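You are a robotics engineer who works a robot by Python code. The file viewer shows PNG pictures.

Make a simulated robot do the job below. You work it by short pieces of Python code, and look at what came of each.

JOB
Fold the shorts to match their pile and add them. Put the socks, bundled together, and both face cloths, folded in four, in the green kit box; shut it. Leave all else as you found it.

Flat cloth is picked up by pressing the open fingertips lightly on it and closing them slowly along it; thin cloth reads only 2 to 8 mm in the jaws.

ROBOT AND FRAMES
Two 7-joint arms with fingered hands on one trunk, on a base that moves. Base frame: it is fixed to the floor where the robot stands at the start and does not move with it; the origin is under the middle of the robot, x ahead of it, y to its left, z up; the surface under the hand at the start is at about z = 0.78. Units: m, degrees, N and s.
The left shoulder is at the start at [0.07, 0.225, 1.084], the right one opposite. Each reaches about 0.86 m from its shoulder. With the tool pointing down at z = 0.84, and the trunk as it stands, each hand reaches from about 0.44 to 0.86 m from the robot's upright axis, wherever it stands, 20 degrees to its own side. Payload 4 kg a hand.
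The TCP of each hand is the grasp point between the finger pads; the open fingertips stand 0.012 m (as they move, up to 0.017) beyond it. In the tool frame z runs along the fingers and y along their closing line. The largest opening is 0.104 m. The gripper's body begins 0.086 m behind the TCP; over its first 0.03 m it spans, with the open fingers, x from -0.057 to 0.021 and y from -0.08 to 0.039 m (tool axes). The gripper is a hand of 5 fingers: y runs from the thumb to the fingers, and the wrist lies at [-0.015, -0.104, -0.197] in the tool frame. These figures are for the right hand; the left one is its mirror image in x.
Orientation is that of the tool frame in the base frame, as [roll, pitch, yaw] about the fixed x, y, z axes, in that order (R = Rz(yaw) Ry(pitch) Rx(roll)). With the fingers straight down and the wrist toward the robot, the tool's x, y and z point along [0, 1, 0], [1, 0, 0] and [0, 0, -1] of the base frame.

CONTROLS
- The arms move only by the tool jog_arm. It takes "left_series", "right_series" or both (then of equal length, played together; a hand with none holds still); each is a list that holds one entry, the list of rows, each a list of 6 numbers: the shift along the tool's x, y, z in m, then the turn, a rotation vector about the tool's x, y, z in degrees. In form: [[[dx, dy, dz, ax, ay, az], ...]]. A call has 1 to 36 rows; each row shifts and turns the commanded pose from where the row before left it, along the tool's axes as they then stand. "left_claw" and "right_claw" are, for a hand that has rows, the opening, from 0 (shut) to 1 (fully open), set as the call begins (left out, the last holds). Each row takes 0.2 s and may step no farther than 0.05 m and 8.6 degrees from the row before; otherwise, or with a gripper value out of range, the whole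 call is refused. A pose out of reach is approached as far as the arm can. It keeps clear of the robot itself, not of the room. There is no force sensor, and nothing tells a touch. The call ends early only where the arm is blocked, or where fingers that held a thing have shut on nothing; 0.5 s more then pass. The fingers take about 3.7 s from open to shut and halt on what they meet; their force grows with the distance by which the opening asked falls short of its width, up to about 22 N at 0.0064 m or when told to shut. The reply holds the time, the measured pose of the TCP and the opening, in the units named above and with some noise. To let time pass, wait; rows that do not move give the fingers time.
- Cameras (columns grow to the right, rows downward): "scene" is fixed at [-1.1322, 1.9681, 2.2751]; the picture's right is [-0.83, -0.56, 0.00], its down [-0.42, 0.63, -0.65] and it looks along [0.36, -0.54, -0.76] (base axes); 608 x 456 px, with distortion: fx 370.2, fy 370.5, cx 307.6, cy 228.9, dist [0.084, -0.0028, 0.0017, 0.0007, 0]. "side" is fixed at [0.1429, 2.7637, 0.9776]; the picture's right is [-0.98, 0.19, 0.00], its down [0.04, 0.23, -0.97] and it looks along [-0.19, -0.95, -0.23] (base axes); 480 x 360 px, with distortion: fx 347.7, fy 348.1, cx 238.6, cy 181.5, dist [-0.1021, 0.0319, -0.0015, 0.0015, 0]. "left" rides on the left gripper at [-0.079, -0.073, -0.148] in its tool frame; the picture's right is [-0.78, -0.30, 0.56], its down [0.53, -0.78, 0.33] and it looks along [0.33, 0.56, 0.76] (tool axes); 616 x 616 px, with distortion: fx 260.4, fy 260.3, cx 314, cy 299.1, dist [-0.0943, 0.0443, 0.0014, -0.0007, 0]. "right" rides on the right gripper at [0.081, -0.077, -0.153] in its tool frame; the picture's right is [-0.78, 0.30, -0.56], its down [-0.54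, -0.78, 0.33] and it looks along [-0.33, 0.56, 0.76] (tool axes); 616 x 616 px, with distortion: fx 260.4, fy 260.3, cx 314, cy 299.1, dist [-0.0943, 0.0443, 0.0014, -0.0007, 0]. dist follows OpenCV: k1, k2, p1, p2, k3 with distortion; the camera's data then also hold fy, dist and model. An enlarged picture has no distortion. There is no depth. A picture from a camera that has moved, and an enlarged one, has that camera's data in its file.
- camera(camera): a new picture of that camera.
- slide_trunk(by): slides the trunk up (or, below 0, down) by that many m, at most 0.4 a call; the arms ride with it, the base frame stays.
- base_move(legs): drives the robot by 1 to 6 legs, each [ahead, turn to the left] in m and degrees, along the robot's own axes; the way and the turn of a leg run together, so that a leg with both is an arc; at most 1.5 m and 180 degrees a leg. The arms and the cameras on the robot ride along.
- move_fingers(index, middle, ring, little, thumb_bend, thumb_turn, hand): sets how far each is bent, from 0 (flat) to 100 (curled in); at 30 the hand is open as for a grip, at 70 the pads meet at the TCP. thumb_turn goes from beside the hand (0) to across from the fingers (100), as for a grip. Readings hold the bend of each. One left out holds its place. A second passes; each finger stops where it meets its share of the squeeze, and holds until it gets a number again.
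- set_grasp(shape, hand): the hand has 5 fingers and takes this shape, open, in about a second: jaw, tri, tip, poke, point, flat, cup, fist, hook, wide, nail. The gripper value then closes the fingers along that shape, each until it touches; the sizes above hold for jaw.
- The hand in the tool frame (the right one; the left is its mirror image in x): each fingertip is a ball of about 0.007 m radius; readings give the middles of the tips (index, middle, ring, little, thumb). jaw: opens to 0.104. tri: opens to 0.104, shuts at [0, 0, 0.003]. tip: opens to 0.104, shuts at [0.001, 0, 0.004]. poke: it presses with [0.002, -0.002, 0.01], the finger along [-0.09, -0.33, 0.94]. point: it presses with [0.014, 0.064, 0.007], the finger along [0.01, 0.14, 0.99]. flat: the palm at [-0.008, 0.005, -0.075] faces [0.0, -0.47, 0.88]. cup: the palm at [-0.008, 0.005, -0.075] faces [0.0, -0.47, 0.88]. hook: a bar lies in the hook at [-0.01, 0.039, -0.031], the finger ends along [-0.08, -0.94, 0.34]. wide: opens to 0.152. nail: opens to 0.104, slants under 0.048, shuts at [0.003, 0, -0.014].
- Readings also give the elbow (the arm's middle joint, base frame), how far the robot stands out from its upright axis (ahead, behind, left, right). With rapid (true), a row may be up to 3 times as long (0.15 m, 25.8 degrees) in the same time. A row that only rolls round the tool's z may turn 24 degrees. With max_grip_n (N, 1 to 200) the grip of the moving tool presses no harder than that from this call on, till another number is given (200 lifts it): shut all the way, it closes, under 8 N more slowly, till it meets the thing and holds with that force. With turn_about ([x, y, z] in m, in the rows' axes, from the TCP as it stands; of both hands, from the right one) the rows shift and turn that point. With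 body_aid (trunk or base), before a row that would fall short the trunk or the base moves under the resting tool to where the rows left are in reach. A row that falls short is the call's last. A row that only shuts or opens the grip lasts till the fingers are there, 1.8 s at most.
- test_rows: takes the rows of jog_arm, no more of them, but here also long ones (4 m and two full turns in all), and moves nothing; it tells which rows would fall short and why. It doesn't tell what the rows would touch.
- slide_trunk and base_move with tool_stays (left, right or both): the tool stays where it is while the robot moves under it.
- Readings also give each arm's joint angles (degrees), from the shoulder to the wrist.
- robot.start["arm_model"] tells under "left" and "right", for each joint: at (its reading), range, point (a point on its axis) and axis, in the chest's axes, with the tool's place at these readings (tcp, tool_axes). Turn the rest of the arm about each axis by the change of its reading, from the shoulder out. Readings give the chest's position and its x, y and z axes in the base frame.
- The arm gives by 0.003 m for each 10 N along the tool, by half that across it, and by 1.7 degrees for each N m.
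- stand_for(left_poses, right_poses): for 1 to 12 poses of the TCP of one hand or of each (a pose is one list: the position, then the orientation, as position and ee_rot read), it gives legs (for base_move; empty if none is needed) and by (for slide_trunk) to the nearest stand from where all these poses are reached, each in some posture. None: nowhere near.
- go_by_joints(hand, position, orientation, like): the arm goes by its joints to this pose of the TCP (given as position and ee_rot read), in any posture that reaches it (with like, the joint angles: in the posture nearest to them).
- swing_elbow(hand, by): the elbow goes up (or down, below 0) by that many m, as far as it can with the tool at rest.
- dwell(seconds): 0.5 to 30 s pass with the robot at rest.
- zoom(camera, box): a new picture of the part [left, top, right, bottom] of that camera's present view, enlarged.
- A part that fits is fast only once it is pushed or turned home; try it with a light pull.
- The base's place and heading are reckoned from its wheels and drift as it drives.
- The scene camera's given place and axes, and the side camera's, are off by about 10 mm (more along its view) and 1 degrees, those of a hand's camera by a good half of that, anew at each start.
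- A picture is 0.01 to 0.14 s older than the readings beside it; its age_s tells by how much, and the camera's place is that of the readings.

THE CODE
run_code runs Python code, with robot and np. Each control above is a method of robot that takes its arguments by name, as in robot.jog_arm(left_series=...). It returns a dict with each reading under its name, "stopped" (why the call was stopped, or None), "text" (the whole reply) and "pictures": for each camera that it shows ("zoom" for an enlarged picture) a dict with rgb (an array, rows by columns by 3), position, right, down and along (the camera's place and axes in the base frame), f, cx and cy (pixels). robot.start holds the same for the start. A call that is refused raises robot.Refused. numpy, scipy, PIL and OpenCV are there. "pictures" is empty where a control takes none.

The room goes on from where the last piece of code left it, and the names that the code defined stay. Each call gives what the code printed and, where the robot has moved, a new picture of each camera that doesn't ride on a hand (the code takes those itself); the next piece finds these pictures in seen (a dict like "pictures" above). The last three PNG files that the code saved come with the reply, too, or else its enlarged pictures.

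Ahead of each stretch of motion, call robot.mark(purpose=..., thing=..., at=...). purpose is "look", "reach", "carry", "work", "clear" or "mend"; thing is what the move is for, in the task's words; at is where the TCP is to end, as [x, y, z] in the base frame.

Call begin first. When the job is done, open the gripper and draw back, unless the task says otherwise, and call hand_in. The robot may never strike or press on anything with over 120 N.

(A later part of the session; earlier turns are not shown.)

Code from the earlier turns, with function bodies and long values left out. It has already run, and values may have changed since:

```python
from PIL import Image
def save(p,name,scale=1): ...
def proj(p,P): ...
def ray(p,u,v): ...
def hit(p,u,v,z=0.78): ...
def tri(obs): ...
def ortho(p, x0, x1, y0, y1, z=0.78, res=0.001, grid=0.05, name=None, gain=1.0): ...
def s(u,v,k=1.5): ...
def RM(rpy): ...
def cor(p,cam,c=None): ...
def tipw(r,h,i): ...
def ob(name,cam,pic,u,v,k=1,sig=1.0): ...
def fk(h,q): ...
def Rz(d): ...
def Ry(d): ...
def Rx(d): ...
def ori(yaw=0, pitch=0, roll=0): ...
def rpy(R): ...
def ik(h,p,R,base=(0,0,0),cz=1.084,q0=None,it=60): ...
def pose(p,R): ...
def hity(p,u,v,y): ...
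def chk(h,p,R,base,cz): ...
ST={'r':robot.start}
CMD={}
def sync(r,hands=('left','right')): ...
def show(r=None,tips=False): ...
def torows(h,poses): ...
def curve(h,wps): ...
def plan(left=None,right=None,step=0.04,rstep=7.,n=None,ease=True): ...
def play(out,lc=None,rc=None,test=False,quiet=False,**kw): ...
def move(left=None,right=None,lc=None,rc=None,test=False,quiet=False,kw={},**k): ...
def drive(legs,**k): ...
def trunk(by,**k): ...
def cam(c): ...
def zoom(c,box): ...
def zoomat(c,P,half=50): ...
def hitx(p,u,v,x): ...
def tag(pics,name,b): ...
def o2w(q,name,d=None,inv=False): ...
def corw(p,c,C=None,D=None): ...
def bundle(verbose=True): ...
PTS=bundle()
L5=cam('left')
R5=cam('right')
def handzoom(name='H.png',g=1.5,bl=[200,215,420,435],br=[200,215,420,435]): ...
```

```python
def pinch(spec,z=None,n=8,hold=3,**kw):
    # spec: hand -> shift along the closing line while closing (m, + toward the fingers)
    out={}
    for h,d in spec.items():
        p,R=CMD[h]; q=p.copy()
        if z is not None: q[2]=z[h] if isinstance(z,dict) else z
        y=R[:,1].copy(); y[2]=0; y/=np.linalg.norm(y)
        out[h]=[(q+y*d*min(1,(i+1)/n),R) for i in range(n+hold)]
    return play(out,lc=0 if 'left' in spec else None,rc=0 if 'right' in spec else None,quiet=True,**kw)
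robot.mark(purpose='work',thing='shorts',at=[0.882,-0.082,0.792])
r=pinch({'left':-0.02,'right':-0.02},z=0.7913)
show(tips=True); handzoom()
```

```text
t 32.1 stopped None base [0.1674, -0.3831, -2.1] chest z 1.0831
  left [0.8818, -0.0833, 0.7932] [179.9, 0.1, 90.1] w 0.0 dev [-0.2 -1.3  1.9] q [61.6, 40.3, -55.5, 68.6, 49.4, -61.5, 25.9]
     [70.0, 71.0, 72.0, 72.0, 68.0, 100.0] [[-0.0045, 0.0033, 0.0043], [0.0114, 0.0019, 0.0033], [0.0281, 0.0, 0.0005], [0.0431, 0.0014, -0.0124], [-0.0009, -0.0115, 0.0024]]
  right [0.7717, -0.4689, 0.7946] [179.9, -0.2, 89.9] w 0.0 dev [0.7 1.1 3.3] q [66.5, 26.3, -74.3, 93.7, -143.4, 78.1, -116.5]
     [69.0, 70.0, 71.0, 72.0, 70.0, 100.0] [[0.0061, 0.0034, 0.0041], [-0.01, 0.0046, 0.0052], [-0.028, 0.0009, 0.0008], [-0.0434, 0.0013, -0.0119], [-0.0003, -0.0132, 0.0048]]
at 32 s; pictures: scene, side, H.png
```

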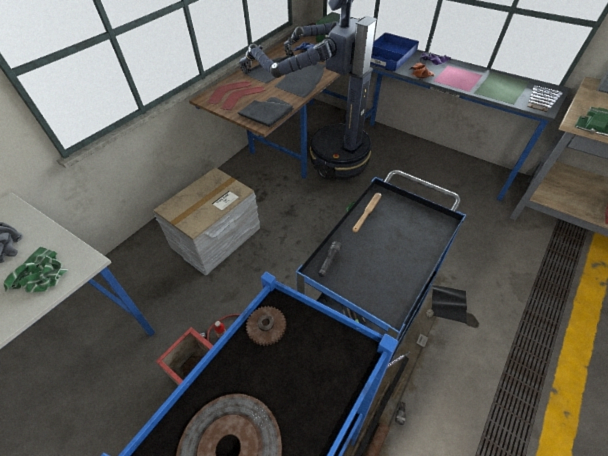

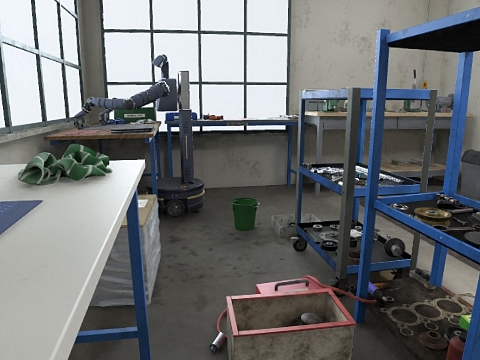

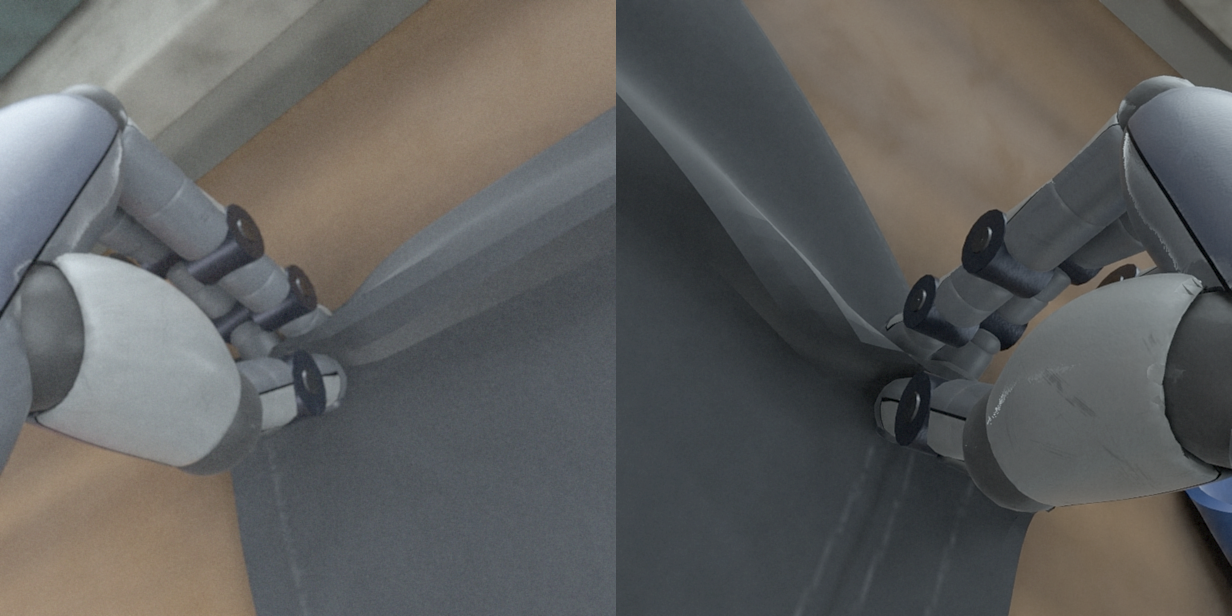

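```python
robot.mark(purpose='work',thing='shorts',at=[0.86,-0.082,0.86])
r=move(left=[([0.878,-0.082,0.82],ori(0,1)),([0.862,-0.082,0.865],ori(0,5))],right=[([0.769,-0.47,0.812],ori(0,1)),([0.76,-0.47,0.838],ori(0,5))],step=0.015,quiet=True)
show(tips=True); handzoom(bl=[150,150,550,550],br=[66,150,466,550])
save(zoomat('scene',[0.75,-0.28,0.8],55),'z1.png',1.5)
```

```text
t 34.5 stopped None base [0.1674, -0.3831, -2.1] chest z 1.0836
  left [0.8624, -0.0821, 0.8648] [175.3, 0.0, 90.2] w 0.0 dev [ 0.4 -0.1 -0.2] q [64.1, 47.0, -54.3, 82.3, 49.1, -66.8, 31.7]
     [70.0, 71.0, 72.0, 72.0, 69.0, 100.0] [[-0.0073, 0.0037, 0.0037], [0.0102, 0.0022, 0.0037], [0.0281, 0.0, 0.0005], [0.0431, 0.0014, -0.0124], [-0.0008, -0.0105, 0.0042]]
  right [0.7608, -0.4673, 0.8379] [175.0, -0.1, 90.2] w 0.0 dev [ 0.8  2.7 -0.1] q [68.0, 28.6, -72.5, 102.0, -145.9, 82.4, -114.0]
     [69.0, 70.0, 71.0, 72.0, 70.0, 100.0] [[0.0055, 0.0032, 0.0038], [-0.0129, 0.0049, 0.0058], [-0.028, 0.0009, 0.0008], [-0.0434, 0.0013, -0.0119], [0.0011, -0.0125, 0.0048]]
at 35 s; pictures: scene, side, H.png, z1.png
```

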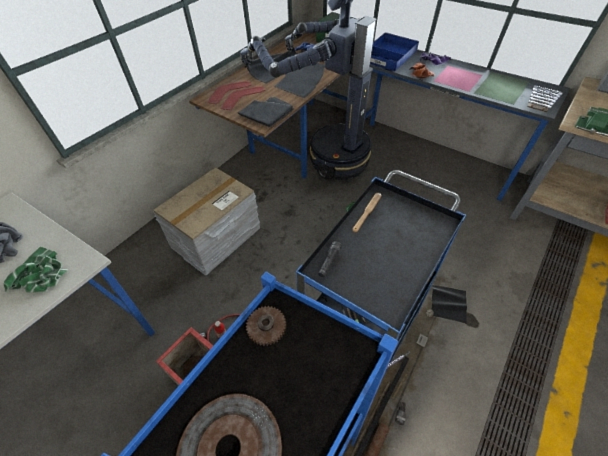

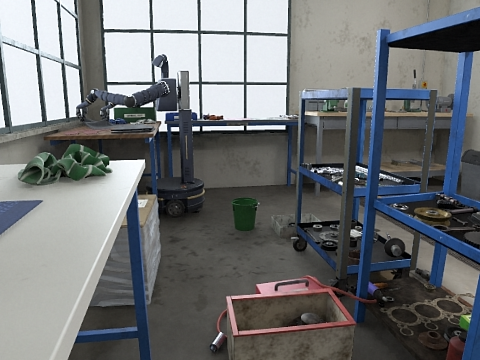

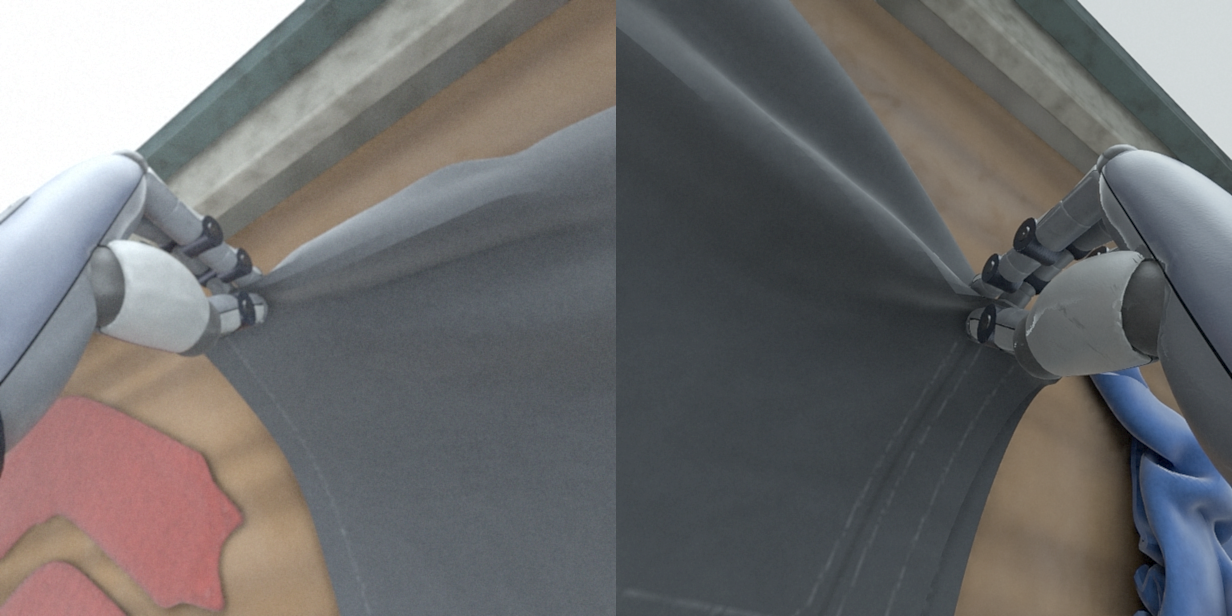

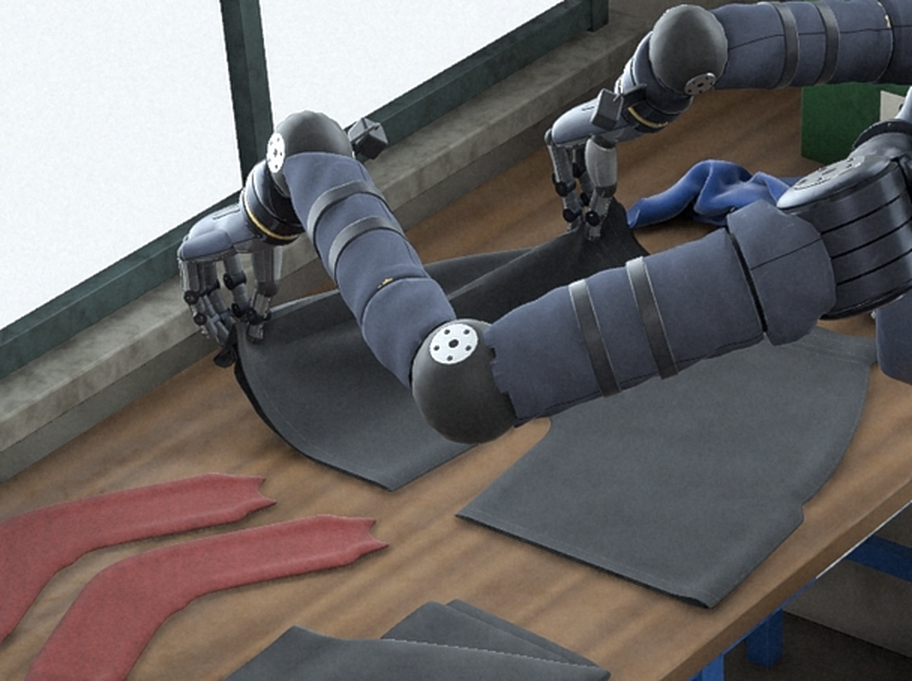

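```python
def arcpts(xf,y,r,phis,pit,k=0.92,z0=0.793):
    return [([xf+r*np.cos(np.radians(a)),y,z0+k*r*np.sin(np.radians(a))],ori(0,p)) for a,p in zip(phis,pit)]
wl=arcpts(0.626,-0.082,0.243,[35,55,72,85],[8,12,15,18]); wr=arcpts(0.629,-0.469,0.132,[35,55,72,85],[8,12,15,18])
t=move(left=wl,right=wr,test=True,step=0.025)
if 'every row is in reach' in t:
    robot.mark(purpose='work',thing='shorts',at=list(map(float,wl[-1][0])))
    r=move(left=wl,right=wr,step=0.025)
    save(zoomat('scene',[0.6,-0.28,0.85],55),'z1.png',1.5); save(zoomat('side',[0.6,-0.28,0.87],45),'z2.png',2)
```

```text
every row is in reach
left fingertips at the last pose, as now bent (base frame): [[0.652, -0.089, 1.013], [0.651, -0.072, 1.012], [0.648, -0.054, 1.015], [0.646, -0.039, 1.027], [0.638, -0.083, 1.008]]
right fingertips at the last pose, as now bent (base frame): [[0.645, -0.463, 0.911], [0.648, -0.481, 0.91], [0.641, -0.497, 0.913], [0.638, -0.512, 0.925], [0.631, -0.469, 0.906]]
t 38.5 stopped None base [0.1674, -0.383, -2.1] chest z 1.0842
  left [0.6476, -0.0814, 1.0162] [162.3, 0.0, 90.1] w 0.0 dev [0.4 0.6 0.5] q [62.9, 83.2, -40.7, 136.2, 59.9, -74.8, 54.8]
  right [0.6413, -0.4685, 0.9137] [162.2, -0.1, 90.0] w 0.0 dev [ 0.8  0.5 -0.3] q [75.8, 34.8, -79.3, 134.8, -152.4, 100.8, -94.4]
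at 40 s; pictures: scene, side, z1.png, z2.png
```

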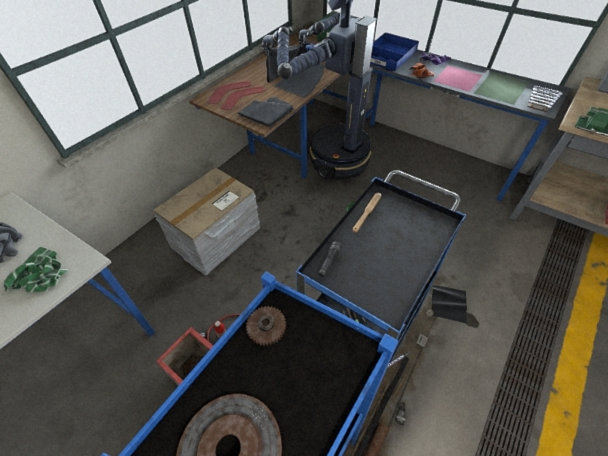

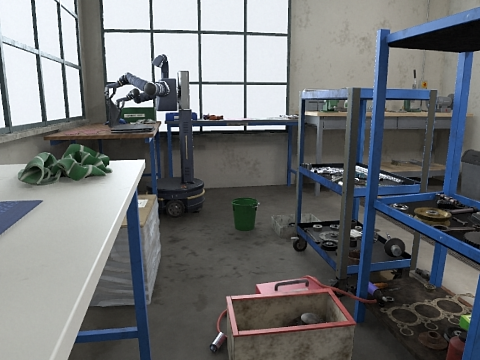

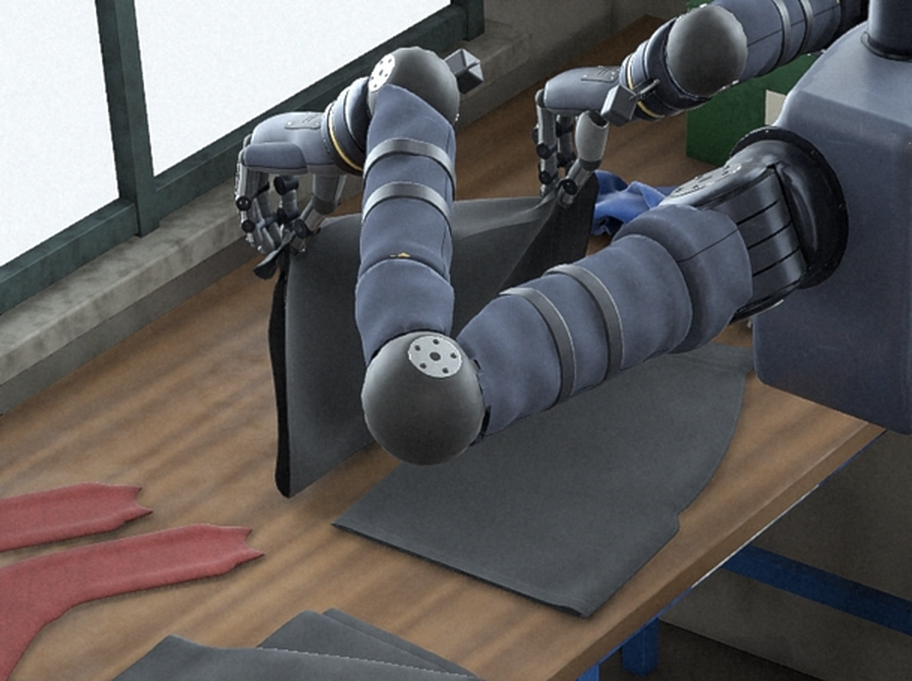

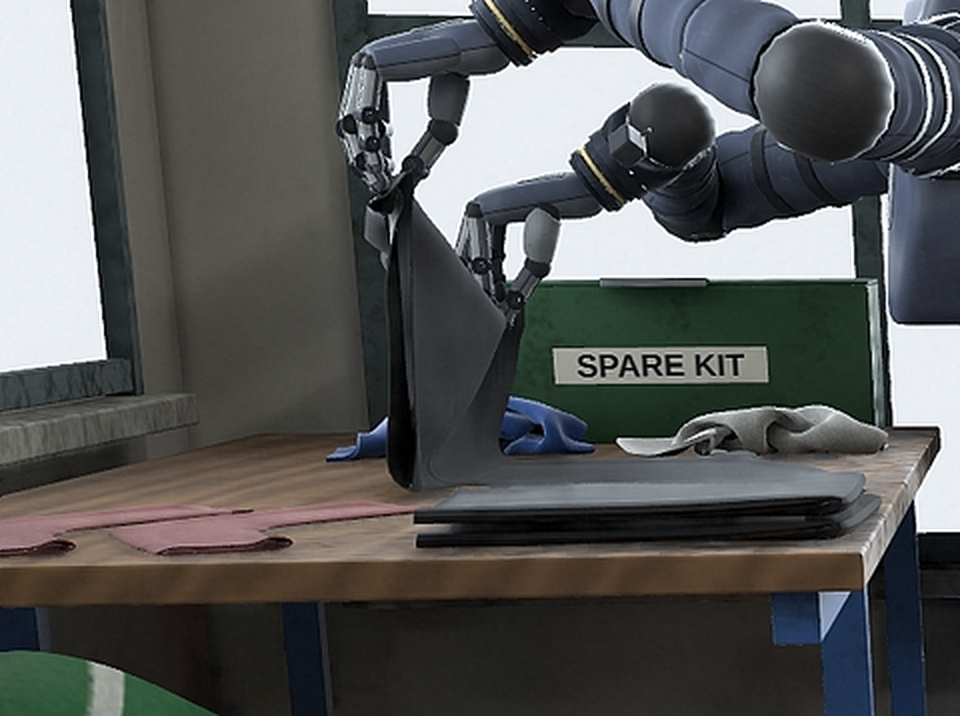

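```python
robot.mark(purpose='work',thing='shorts',at=[0.647,-0.082,1.016])
r=drive([[-0.3,0]],tool_stays='both')
L6=cam('left');R6=cam('right'); 
def both(a,b,name='H.png',g=1.5):
    im=np.hstack([a['rgb'],b['rgb']]).astype(float); im=(255*(im/255)**(1/g)).astype('uint8'); Image.fromarray(im).save(name)
both(L6,R6)
SB=zoomat('scene',[0.5,-0.28,0.8],60)
ortho(cor(SB,'scene'),0.22,0.75,-0.65,0.1,z=0.782,res=0.0008,gain=1.4,name='oS.png');
```

```text
t 47.6 stopped None base [-0.1301, -0.3756, -1.6] chest z 1.0841
  left [0.6499, -0.0802, 1.0157] [161.8, 0.1, 90.4] w 0.0 dev [0. 0. 0.] q [78.9, 36.9, -50.4, 66.6, 45.8, -64.3, 23.3]
  right [0.6459, -0.4673, 0.9131] [162.2, -0.1, 90.3] w 0.0 dev [0. 0. 0.] q [82.6, 16.4, -78.8, 63.2, -142.5, 57.3, -125.1]
at 49 s; pictures: scene, side, H.png, oS.png
```

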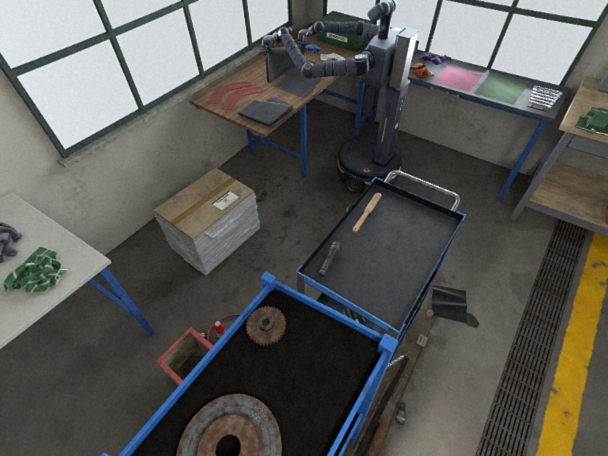

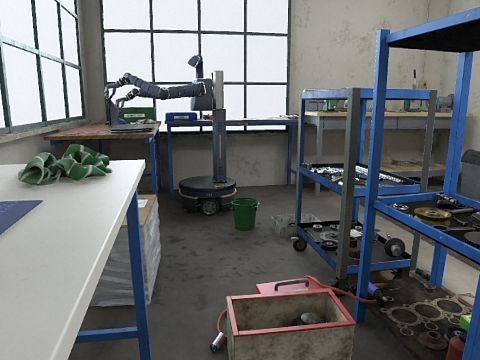

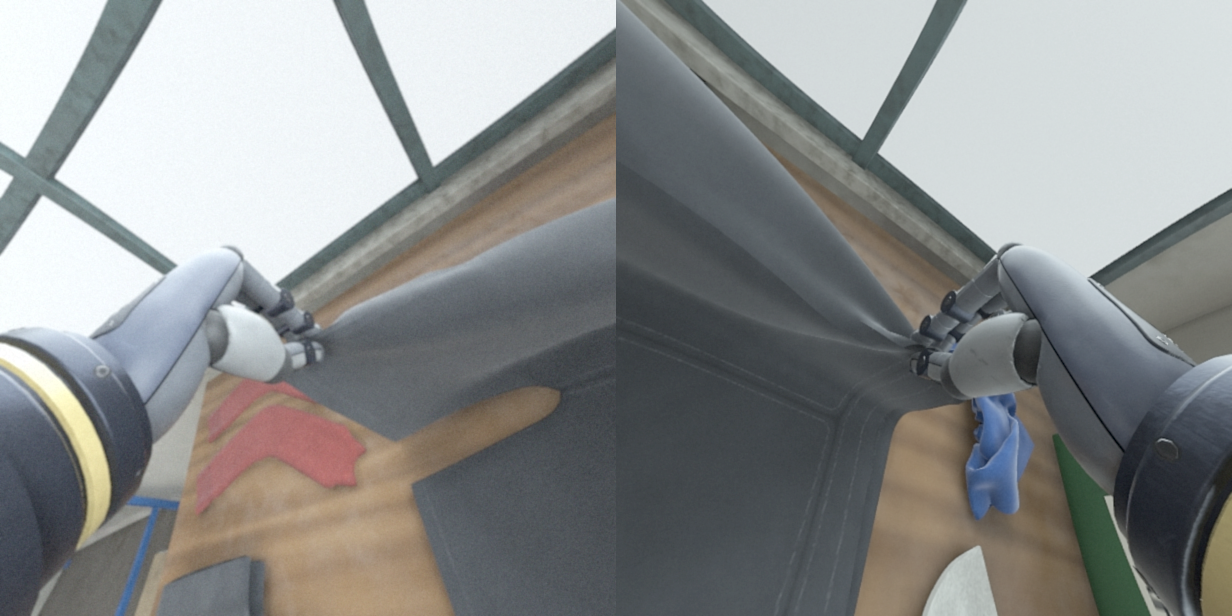

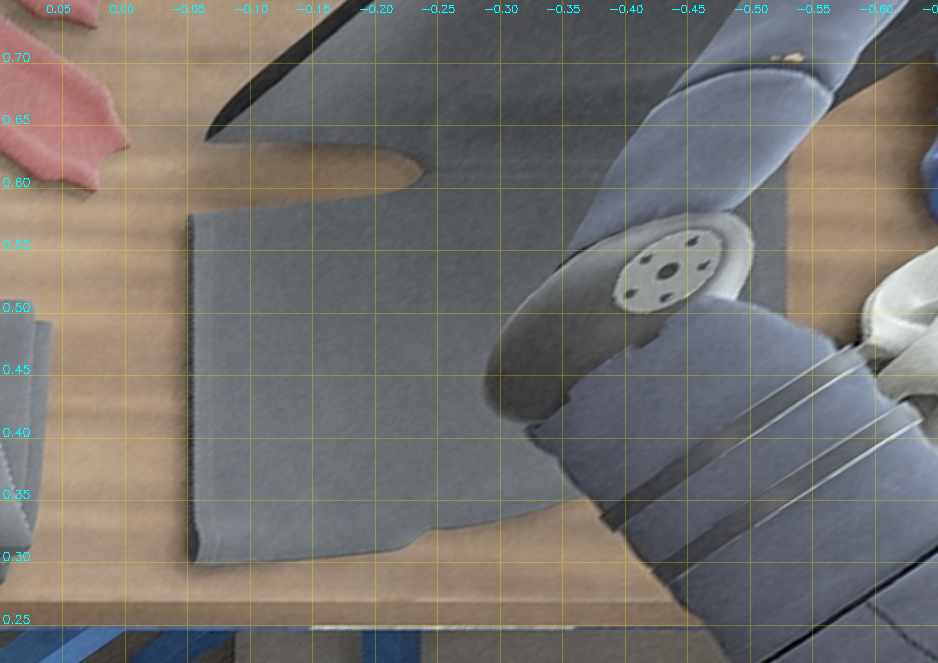

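```python
for n,uv in {'hemNI':(413,486),'crotch':(560,397),'t3':(365,450),'t4':(356,485)}.items():
    print(n,hit(cor(L6,'left'),*uv,0.782),o2w(PTS[n],'s4',inv=True))
wl=[([0.565,-0.083,1.005],ori(0,24)),([0.47,-0.085,0.955],ori(0,31)),([0.405,-0.086,0.885],ori(0,37)),([0.380,-0.086,0.822],ori(0,40))]
wr=[([0.60,-0.469,0.912],ori(0,24)),([0.545,-0.471,0.888],ori(0,31)),([0.51,-0.472,0.853],ori(0,37)),([0.496,-0.472,0.822],ori(0,40))]
t=move(left=wl,right=wr,test=True,step=0.025)
if 'every row is in reach' in t:
    robot.mark(purpose='work',thing='shorts',at=list(map(float,wl[-1][0])))
    r=move(left=wl,right=wr,step=0.025)
    SB=zoomat('scene',[0.5,-0.28,0.8],50); save(SB,'z1.png',1.7); save(zoomat('side',[0.5,-0.28,0.83],40),'z2.png',2)
    L6=cam('left');R6=cam('right'); both(L6,R6)
```

```text
hemNI [ 0.5892 -0.0446  0.782 ] [ 0.5902 -0.0409  0.7803]
crotch [ 0.6225 -0.2277  0.782 ] [ 0.6262 -0.23    0.7817]
t3 [0.6454 0.0057 0.782 ] [0.6452 0.0073 0.7805]
t4 [0.6087 0.0302 0.782 ] [0.6086 0.033  0.7817]
right hand would fall short: row 13, 14, 16 (row 13: joint 3, 5 at its end (1 is at the shoulder); short by 0.008 m and 1.0 degrees; another posture of the arm reaches the last pose; with body_aid the robot looks for a place from which the rows are in reach)
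left fingertips at the last pose, as now bent (base frame): [[0.384, -0.093, 0.82], [0.384, -0.076, 0.82], [0.38, -0.058, 0.822], [0.373, -0.043, 0.832], [0.374, -0.087, 0.812]]
right fingertips at the last pose, as now bent (base frame): [[0.5, -0.466, 0.821], [0.504, -0.484, 0.822], [0.496, -0.5, 0.822], [0.489, -0.515, 0.832], [0.489, -0.473, 0.812]]
at 49 s; pictures: scene, side
```

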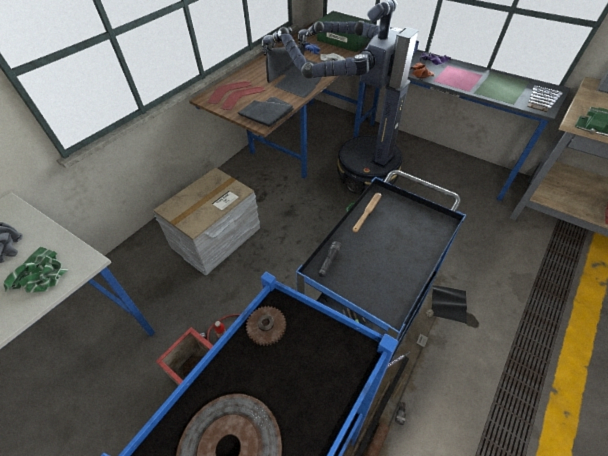

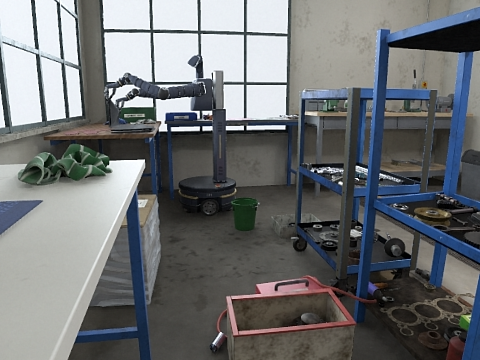

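```python
for pe,ro in [(32,0),(30,6),(26,0),(22,0)]:
    wr=[([0.60,-0.469,0.912],ori(0,18+(pe-18)*.3,ro*.3)),([0.545,-0.471,0.888],ori(0,18+(pe-18)*.6,ro*.6)),([0.51,-0.472,0.853],ori(0,18+(pe-18)*.9,ro*.9)),([0.496,-0.472,0.82],ori(0,pe,ro))]
    t=move(left=wl,right=wr,test=True,step=0.025)
    if 'every row is in reach' in t:
        print('chosen',pe,ro)
        robot.mark(purpose='work',thing='shorts',at=list(map(float,wl[-1][0])))
        r=move(left=wl,right=wr,step=0.025)
        SB=zoomat('scene',[0.5,-0.28,0.8],50); save(SB,'z1.png',1.7); save(zoomat('side',[0.5,-0.28,0.83],40),'z2.png',2)
        L6=cam('left');R6=cam('right'); both(L6,R6)
        break
```

```text
every row is in reach
left fingertips at the last pose, as now bent (base frame): [[0.384, -0.093, 0.82], [0.384, -0.076, 0.82], [0.38, -0.058, 0.822], [0.373, -0.043, 0.832], [0.374, -0.087, 0.812]]
right fingertips at the last pose, as now bent (base frame): [[0.5, -0.466, 0.818], [0.503, -0.484, 0.818], [0.496, -0.5, 0.819], [0.49, -0.515, 0.831], [0.487, -0.473, 0.811]]
chosen 32 0
t 53.4 stopped None base [-0.1301, -0.3756, -1.6] chest z 1.0842
  left [0.3793, -0.0856, 0.8218] [140.1, 0.2, 90.0] w 0.0 dev [-0.7  0.4 -0.2] q [15.3, 76.3, -50.2, 131.5, -28.5, -53.7, 99.4]
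  right [0.4952, -0.4701, 0.8213] [148.3, 0.4, 89.2] w 0.0 dev [-0.8  1.9  1.3] q [110.9, 9.8, -146.8, 106.1, -163.9, 65.8, -38.7]
at 54 s; pictures: scene, side, z1.png, z2.png, H.png
```

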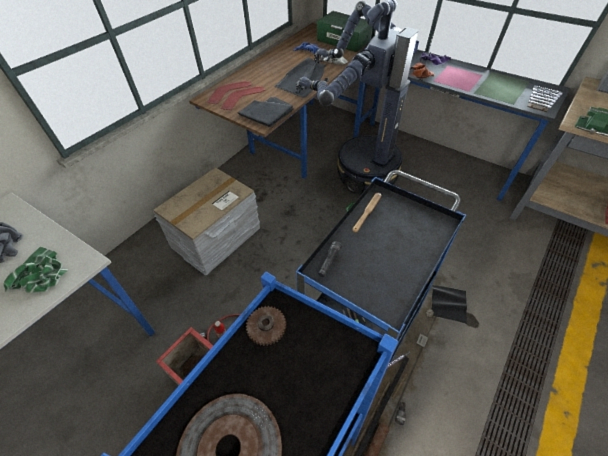

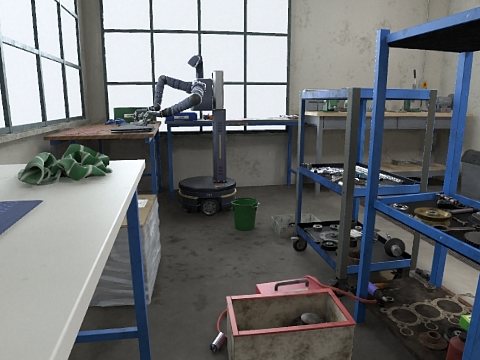

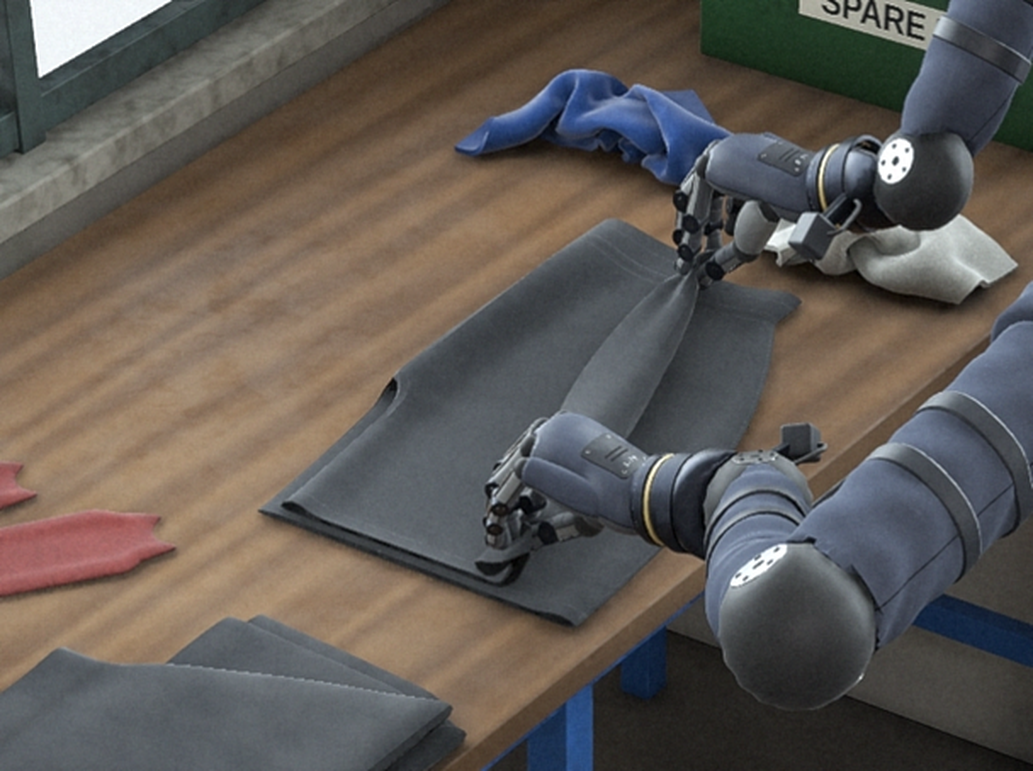

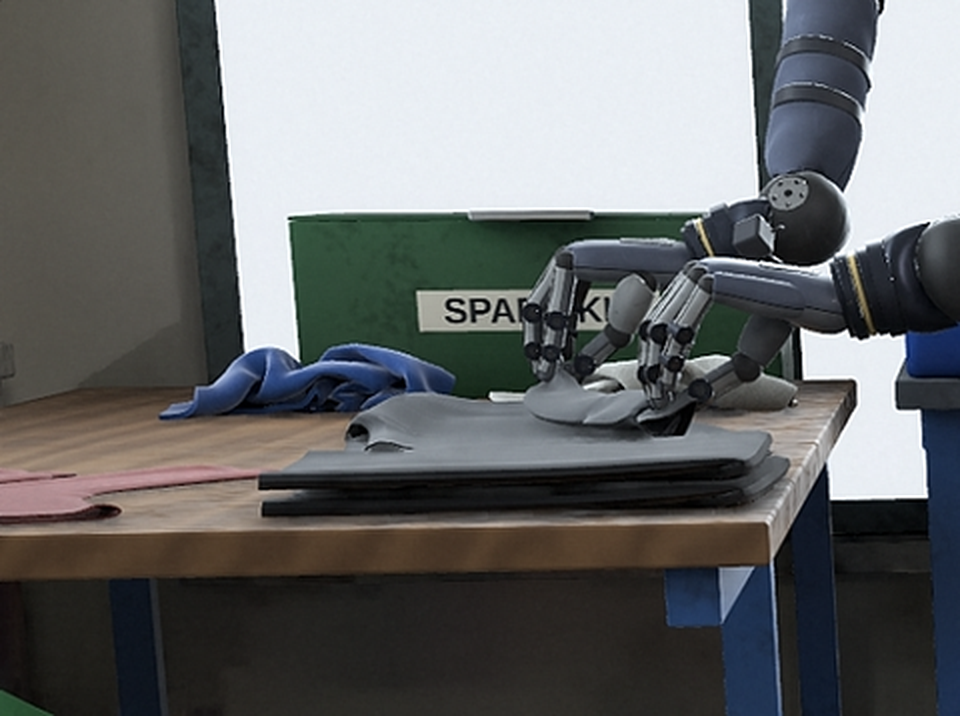

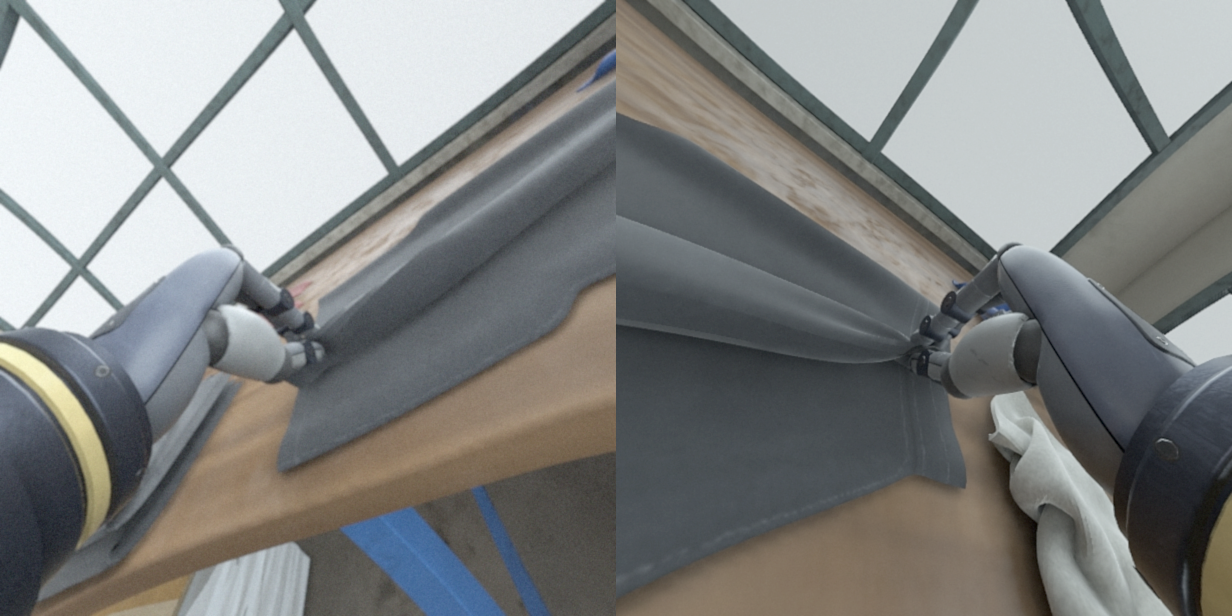

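```python
ortho(cor(SB,'scene'),0.22,0.75,-0.65,0.1,z=0.788,res=0.0007,gain=1.5,name='oS.png');
```

```text
at 54 s; pictures: oS.png
```

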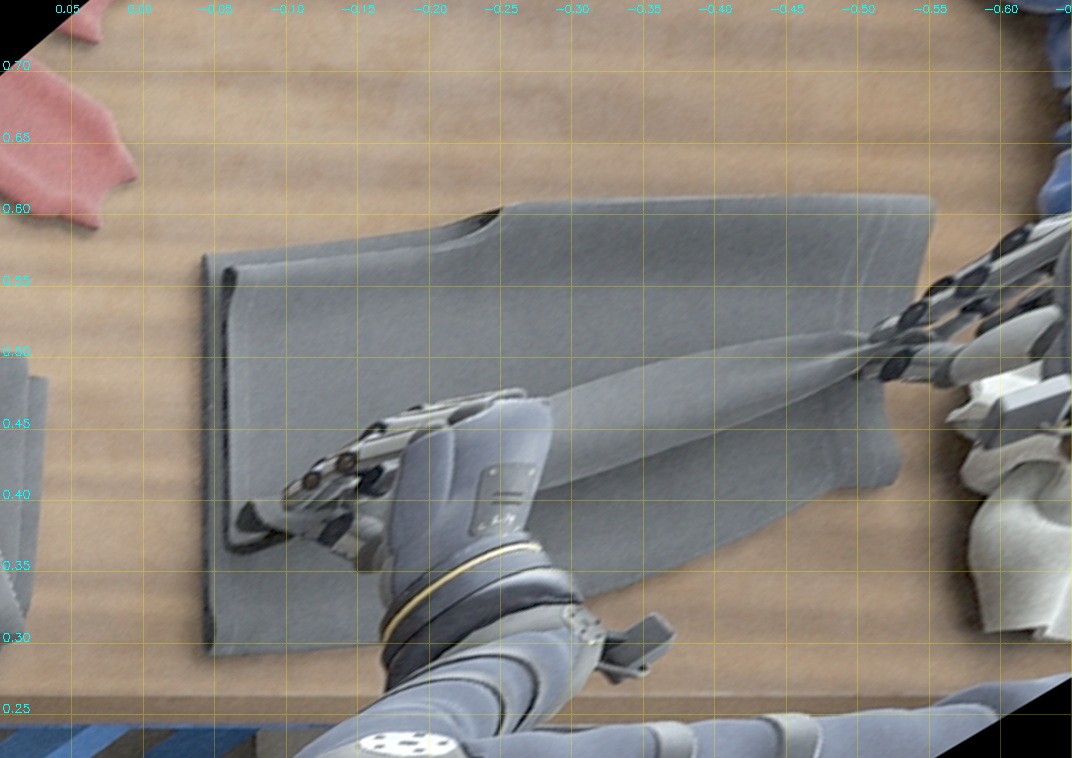

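```python
robot.mark(purpose='clear',thing='shorts',at=[0.33,-0.082,0.88])
r=move(left=[([0.377,-0.083,0.822],None),([0.36,-0.082,0.822],None),([0.335,-0.082,0.835],ori(0,38)),([0.32,-0.082,0.89],ori(0,28))],
       right=[([0.493,-0.469,0.821],None),([0.478,-0.468,0.821],ori(0,31)),([0.452,-0.468,0.835],ori(0,28)),([0.44,-0.468,0.89],ori(0,18))],lc=0.4,rc=0.4,step=0.01,rstep=4)
SB=zoomat('scene',[0.5,-0.28,0.8],50); save(SB,'z1.png',1.7); save(zoomat('side',[0.5,-0.28,0.83],40),'z2.png',2)
L6=cam('left');R6=cam('right'); both(L6,R6)
```

```text
t 56.1 stopped None base [-0.1301, -0.3756, -1.6] chest z 1.0832
  left [0.3257, -0.0811, 0.8539] [146.4, 0.0, 90.0] w 0.042 dev [  5.7   0.9 -36.1] q [14.1, 89.5, -48.0, 143.9, -17.3, -57.0, 100.2]
  right [0.4419, -0.4678, 0.864] [157.9, 0.2, 90.0] w 0.0408 dev [  1.9   0.2 -26. ] q [115.1, 21.8, -133.8, 117.5, -151.1, 65.2, -57.4]
at 56 s; pictures: scene, side, z1.png, z2.png, H.png
```

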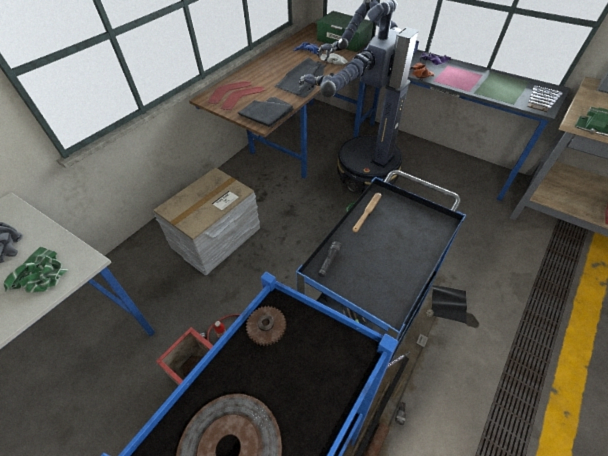

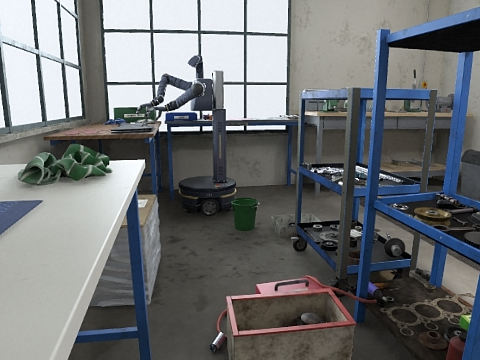

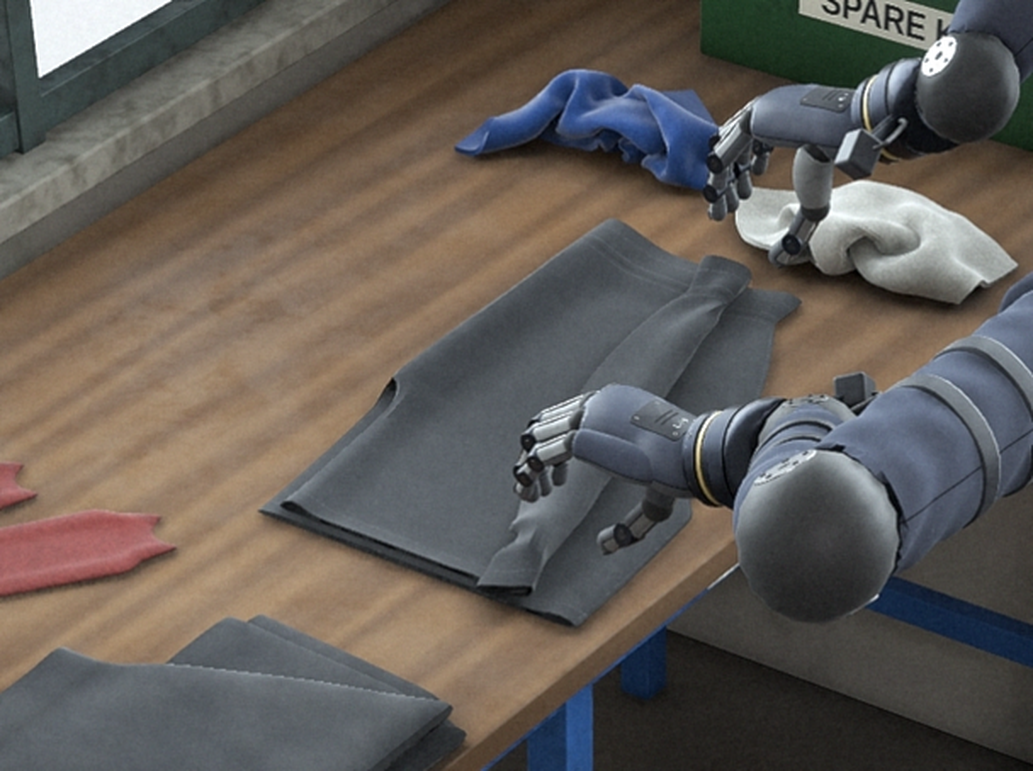

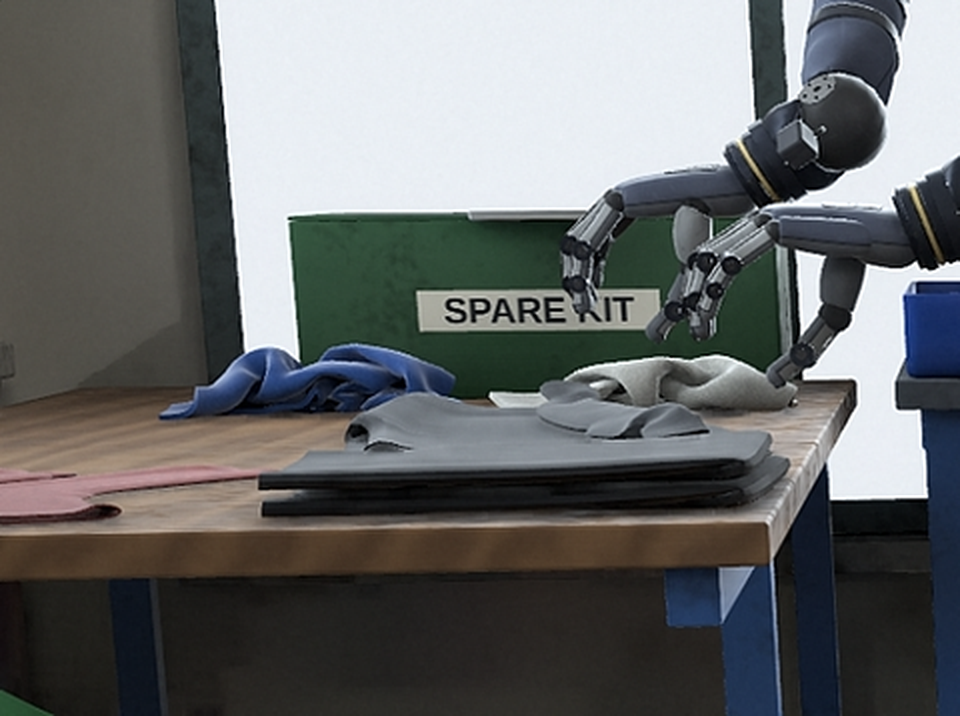

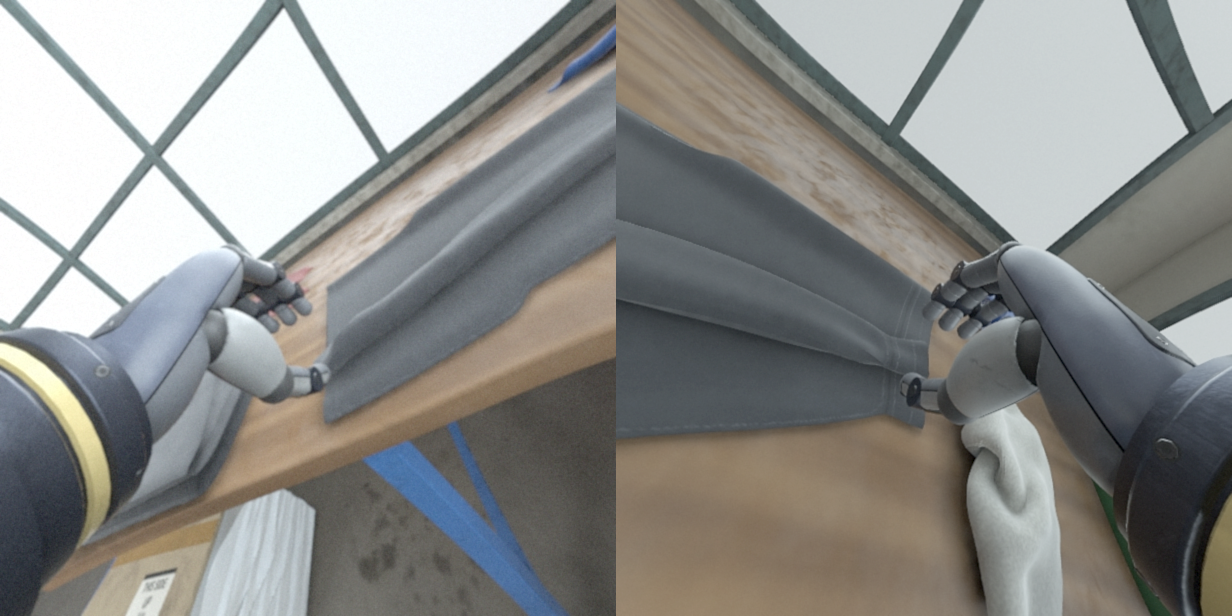

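```python
print(ST['r']['text'][-500:])
sync(ST['r'])
_play=play
def play(out,lc=None,rc=None,test=False,quiet=False,**kw):
    r=_play(out,lc,rc,test,quiet,**kw)
    if not test:
        tail=[l for l in r['text'].split('\n') if 'short' in l or 'blocked' in l or 'nothing' in l]
        if tail: print('NOTE',tail); sync(r,list(out))
    return r
ortho(cor(SB,'scene'),0.22,0.75,-0.65,0.1,z=0.792,res=0.0007,gain=1.5,name='oS.png');
a=ortho(cor(L6,'left'),0.25,0.65,-0.3,0.0,z=0.792,res=0.0007,gain=1.5)
b=ortho(cor(R6,'right'),0.25,0.65,-0.6,-0.15,z=0.792,res=0.0007,gain=1.7)
Image.fromarray(np.hstack([a,b])).save('oH.png')
```

```text
0027]]
right_joint angles: [115.1, 21.8, -133.8, 117.5, -151.1, 65.2, -57.4]
right_elbow: [0.217, -0.718, 1.203]
left joints allow a turn about the tool's z of: [300.0, 0.0]
right joints allow a turn about the tool's z of: [290.0, -70.0]
trunk travel left (down, up): [-0.579, 0.361]
robot x, y, heading: [-0.1301, -0.3756, -1.6]
stands out: [0.62, 0.27, 0.62, 0.41]
chest position: [-0.1313, -0.3736, 1.0832]
chest axes: [[0.9996, -0.0286, -0.0001], [0.0286, 0.9996, -0.0002], [0.0001, 0.0002, 1.0]]
at 56 s; pictures: oS.png, oH.png
```

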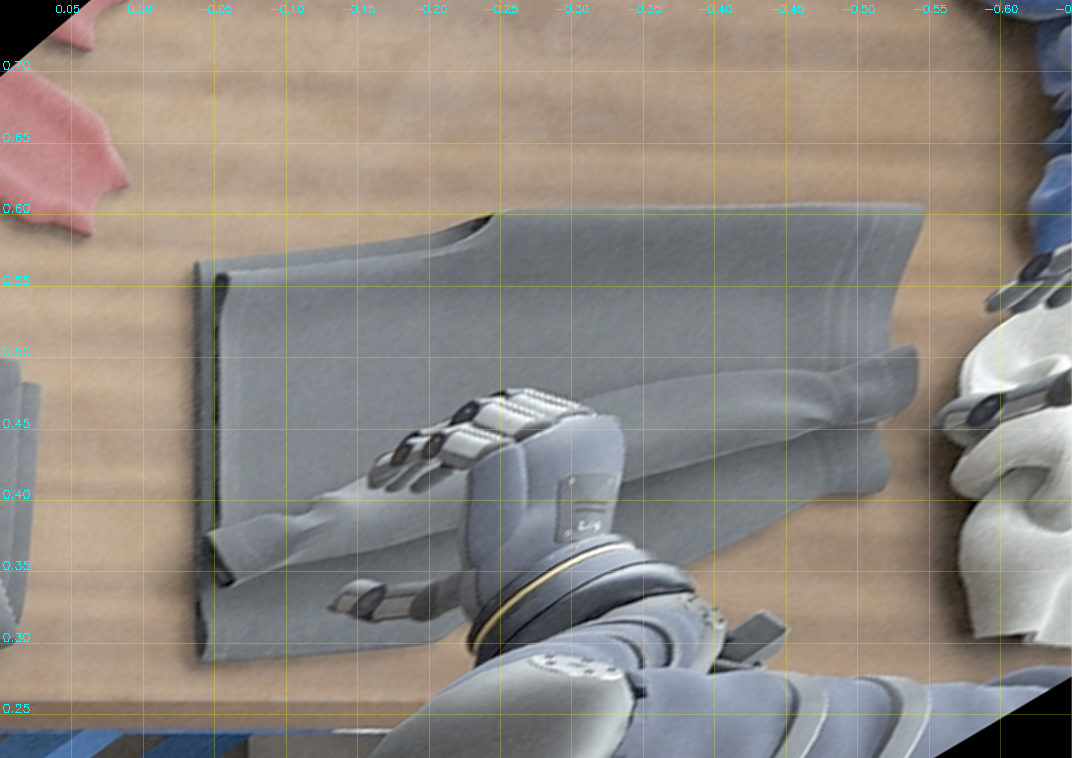

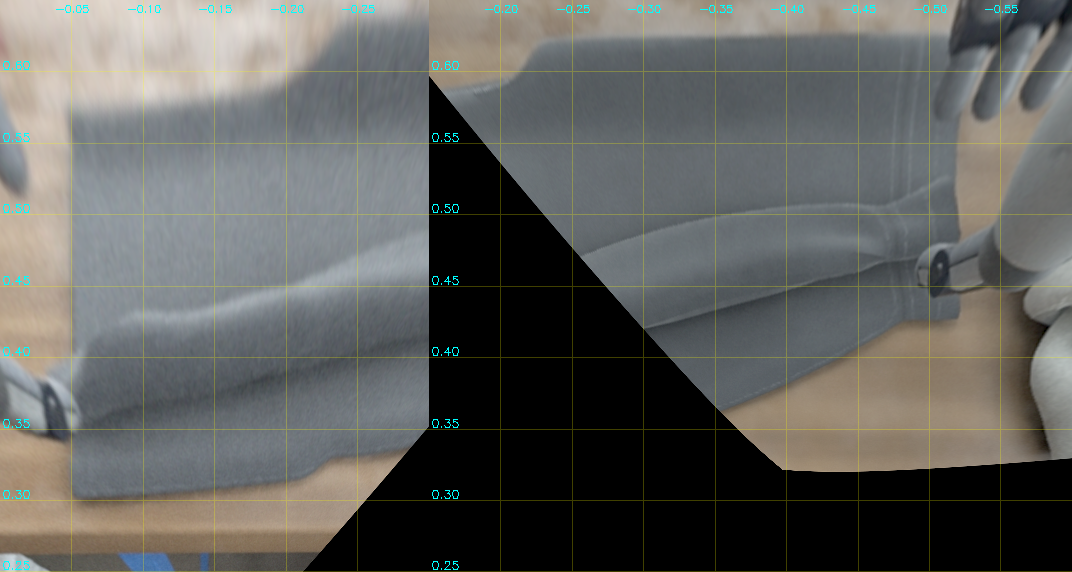

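```python
print([l for l in ST['r']['text'].split('\n') if not any(l.startswith(k) for k in ('left_','right_','chest','trunk','robot x','stands'))])
def tcp_for(tip,R,off): return np.asarray(tip,float)-R@np.asarray(off,float)
Rs=ori(13,-6); oL=[0.011,0.044,0.004]; oR=[-0.011,0.044,0.004]; zt=0.7875+0.007
wl=[(tcp_for([0.435,-0.11,zt+0.055],Rs,oL),ori(10,3)),(tcp_for([0.447,-0.11,zt+0.02],Rs,oL),Rs),(tcp_for([0.443,-0.111,zt],Rs,oL),Rs)]
wr=[(tcp_for([0.52,-0.405,zt+0.055],Rs,oR),ori(10,3)),(tcp_for([0.537,-0.395,zt+0.02],Rs,oR),Rs),(tcp_for([0.533,-0.396,zt],Rs,oR),Rs)]
wl2=[(tcp_for([0.315,-0.14,zt],Rs,oL),Rs)]; wr2=[(tcp_for([0.395,-0.428,zt],Rs,oR),Rs)]
t=move(left=wl+wl2,right=wr+wr2,test=True,step=0.025)
```

```text
['clock: 56.1', 'left hand out of reach, approached as far as the arm can: row 10 (row 10: joint 4 at its end (1 is at the shoulder); short by 0.01 m and 2.0 degrees)', "left joints allow a turn about the tool's z of: [300.0, 0.0]", "right joints allow a turn about the tool's z of: [290.0, -70.0]"]
every row is in reach
left fingertips at the last pose, as now bent (base frame): [[0.302, -0.161, 0.796], [0.299, -0.144, 0.796], [0.296, -0.128, 0.8], [0.296, -0.113, 0.812], [0.247, -0.167, 0.803]]
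right fingertips at the last pose, as now bent (base frame): [[0.375, -0.415, 0.797], [0.379, -0.432, 0.797], [0.383, -0.447, 0.801], [0.39, -0.462, 0.813], [0.321, -0.434, 0.804]]
at 56 s; pictures: scene, side
```

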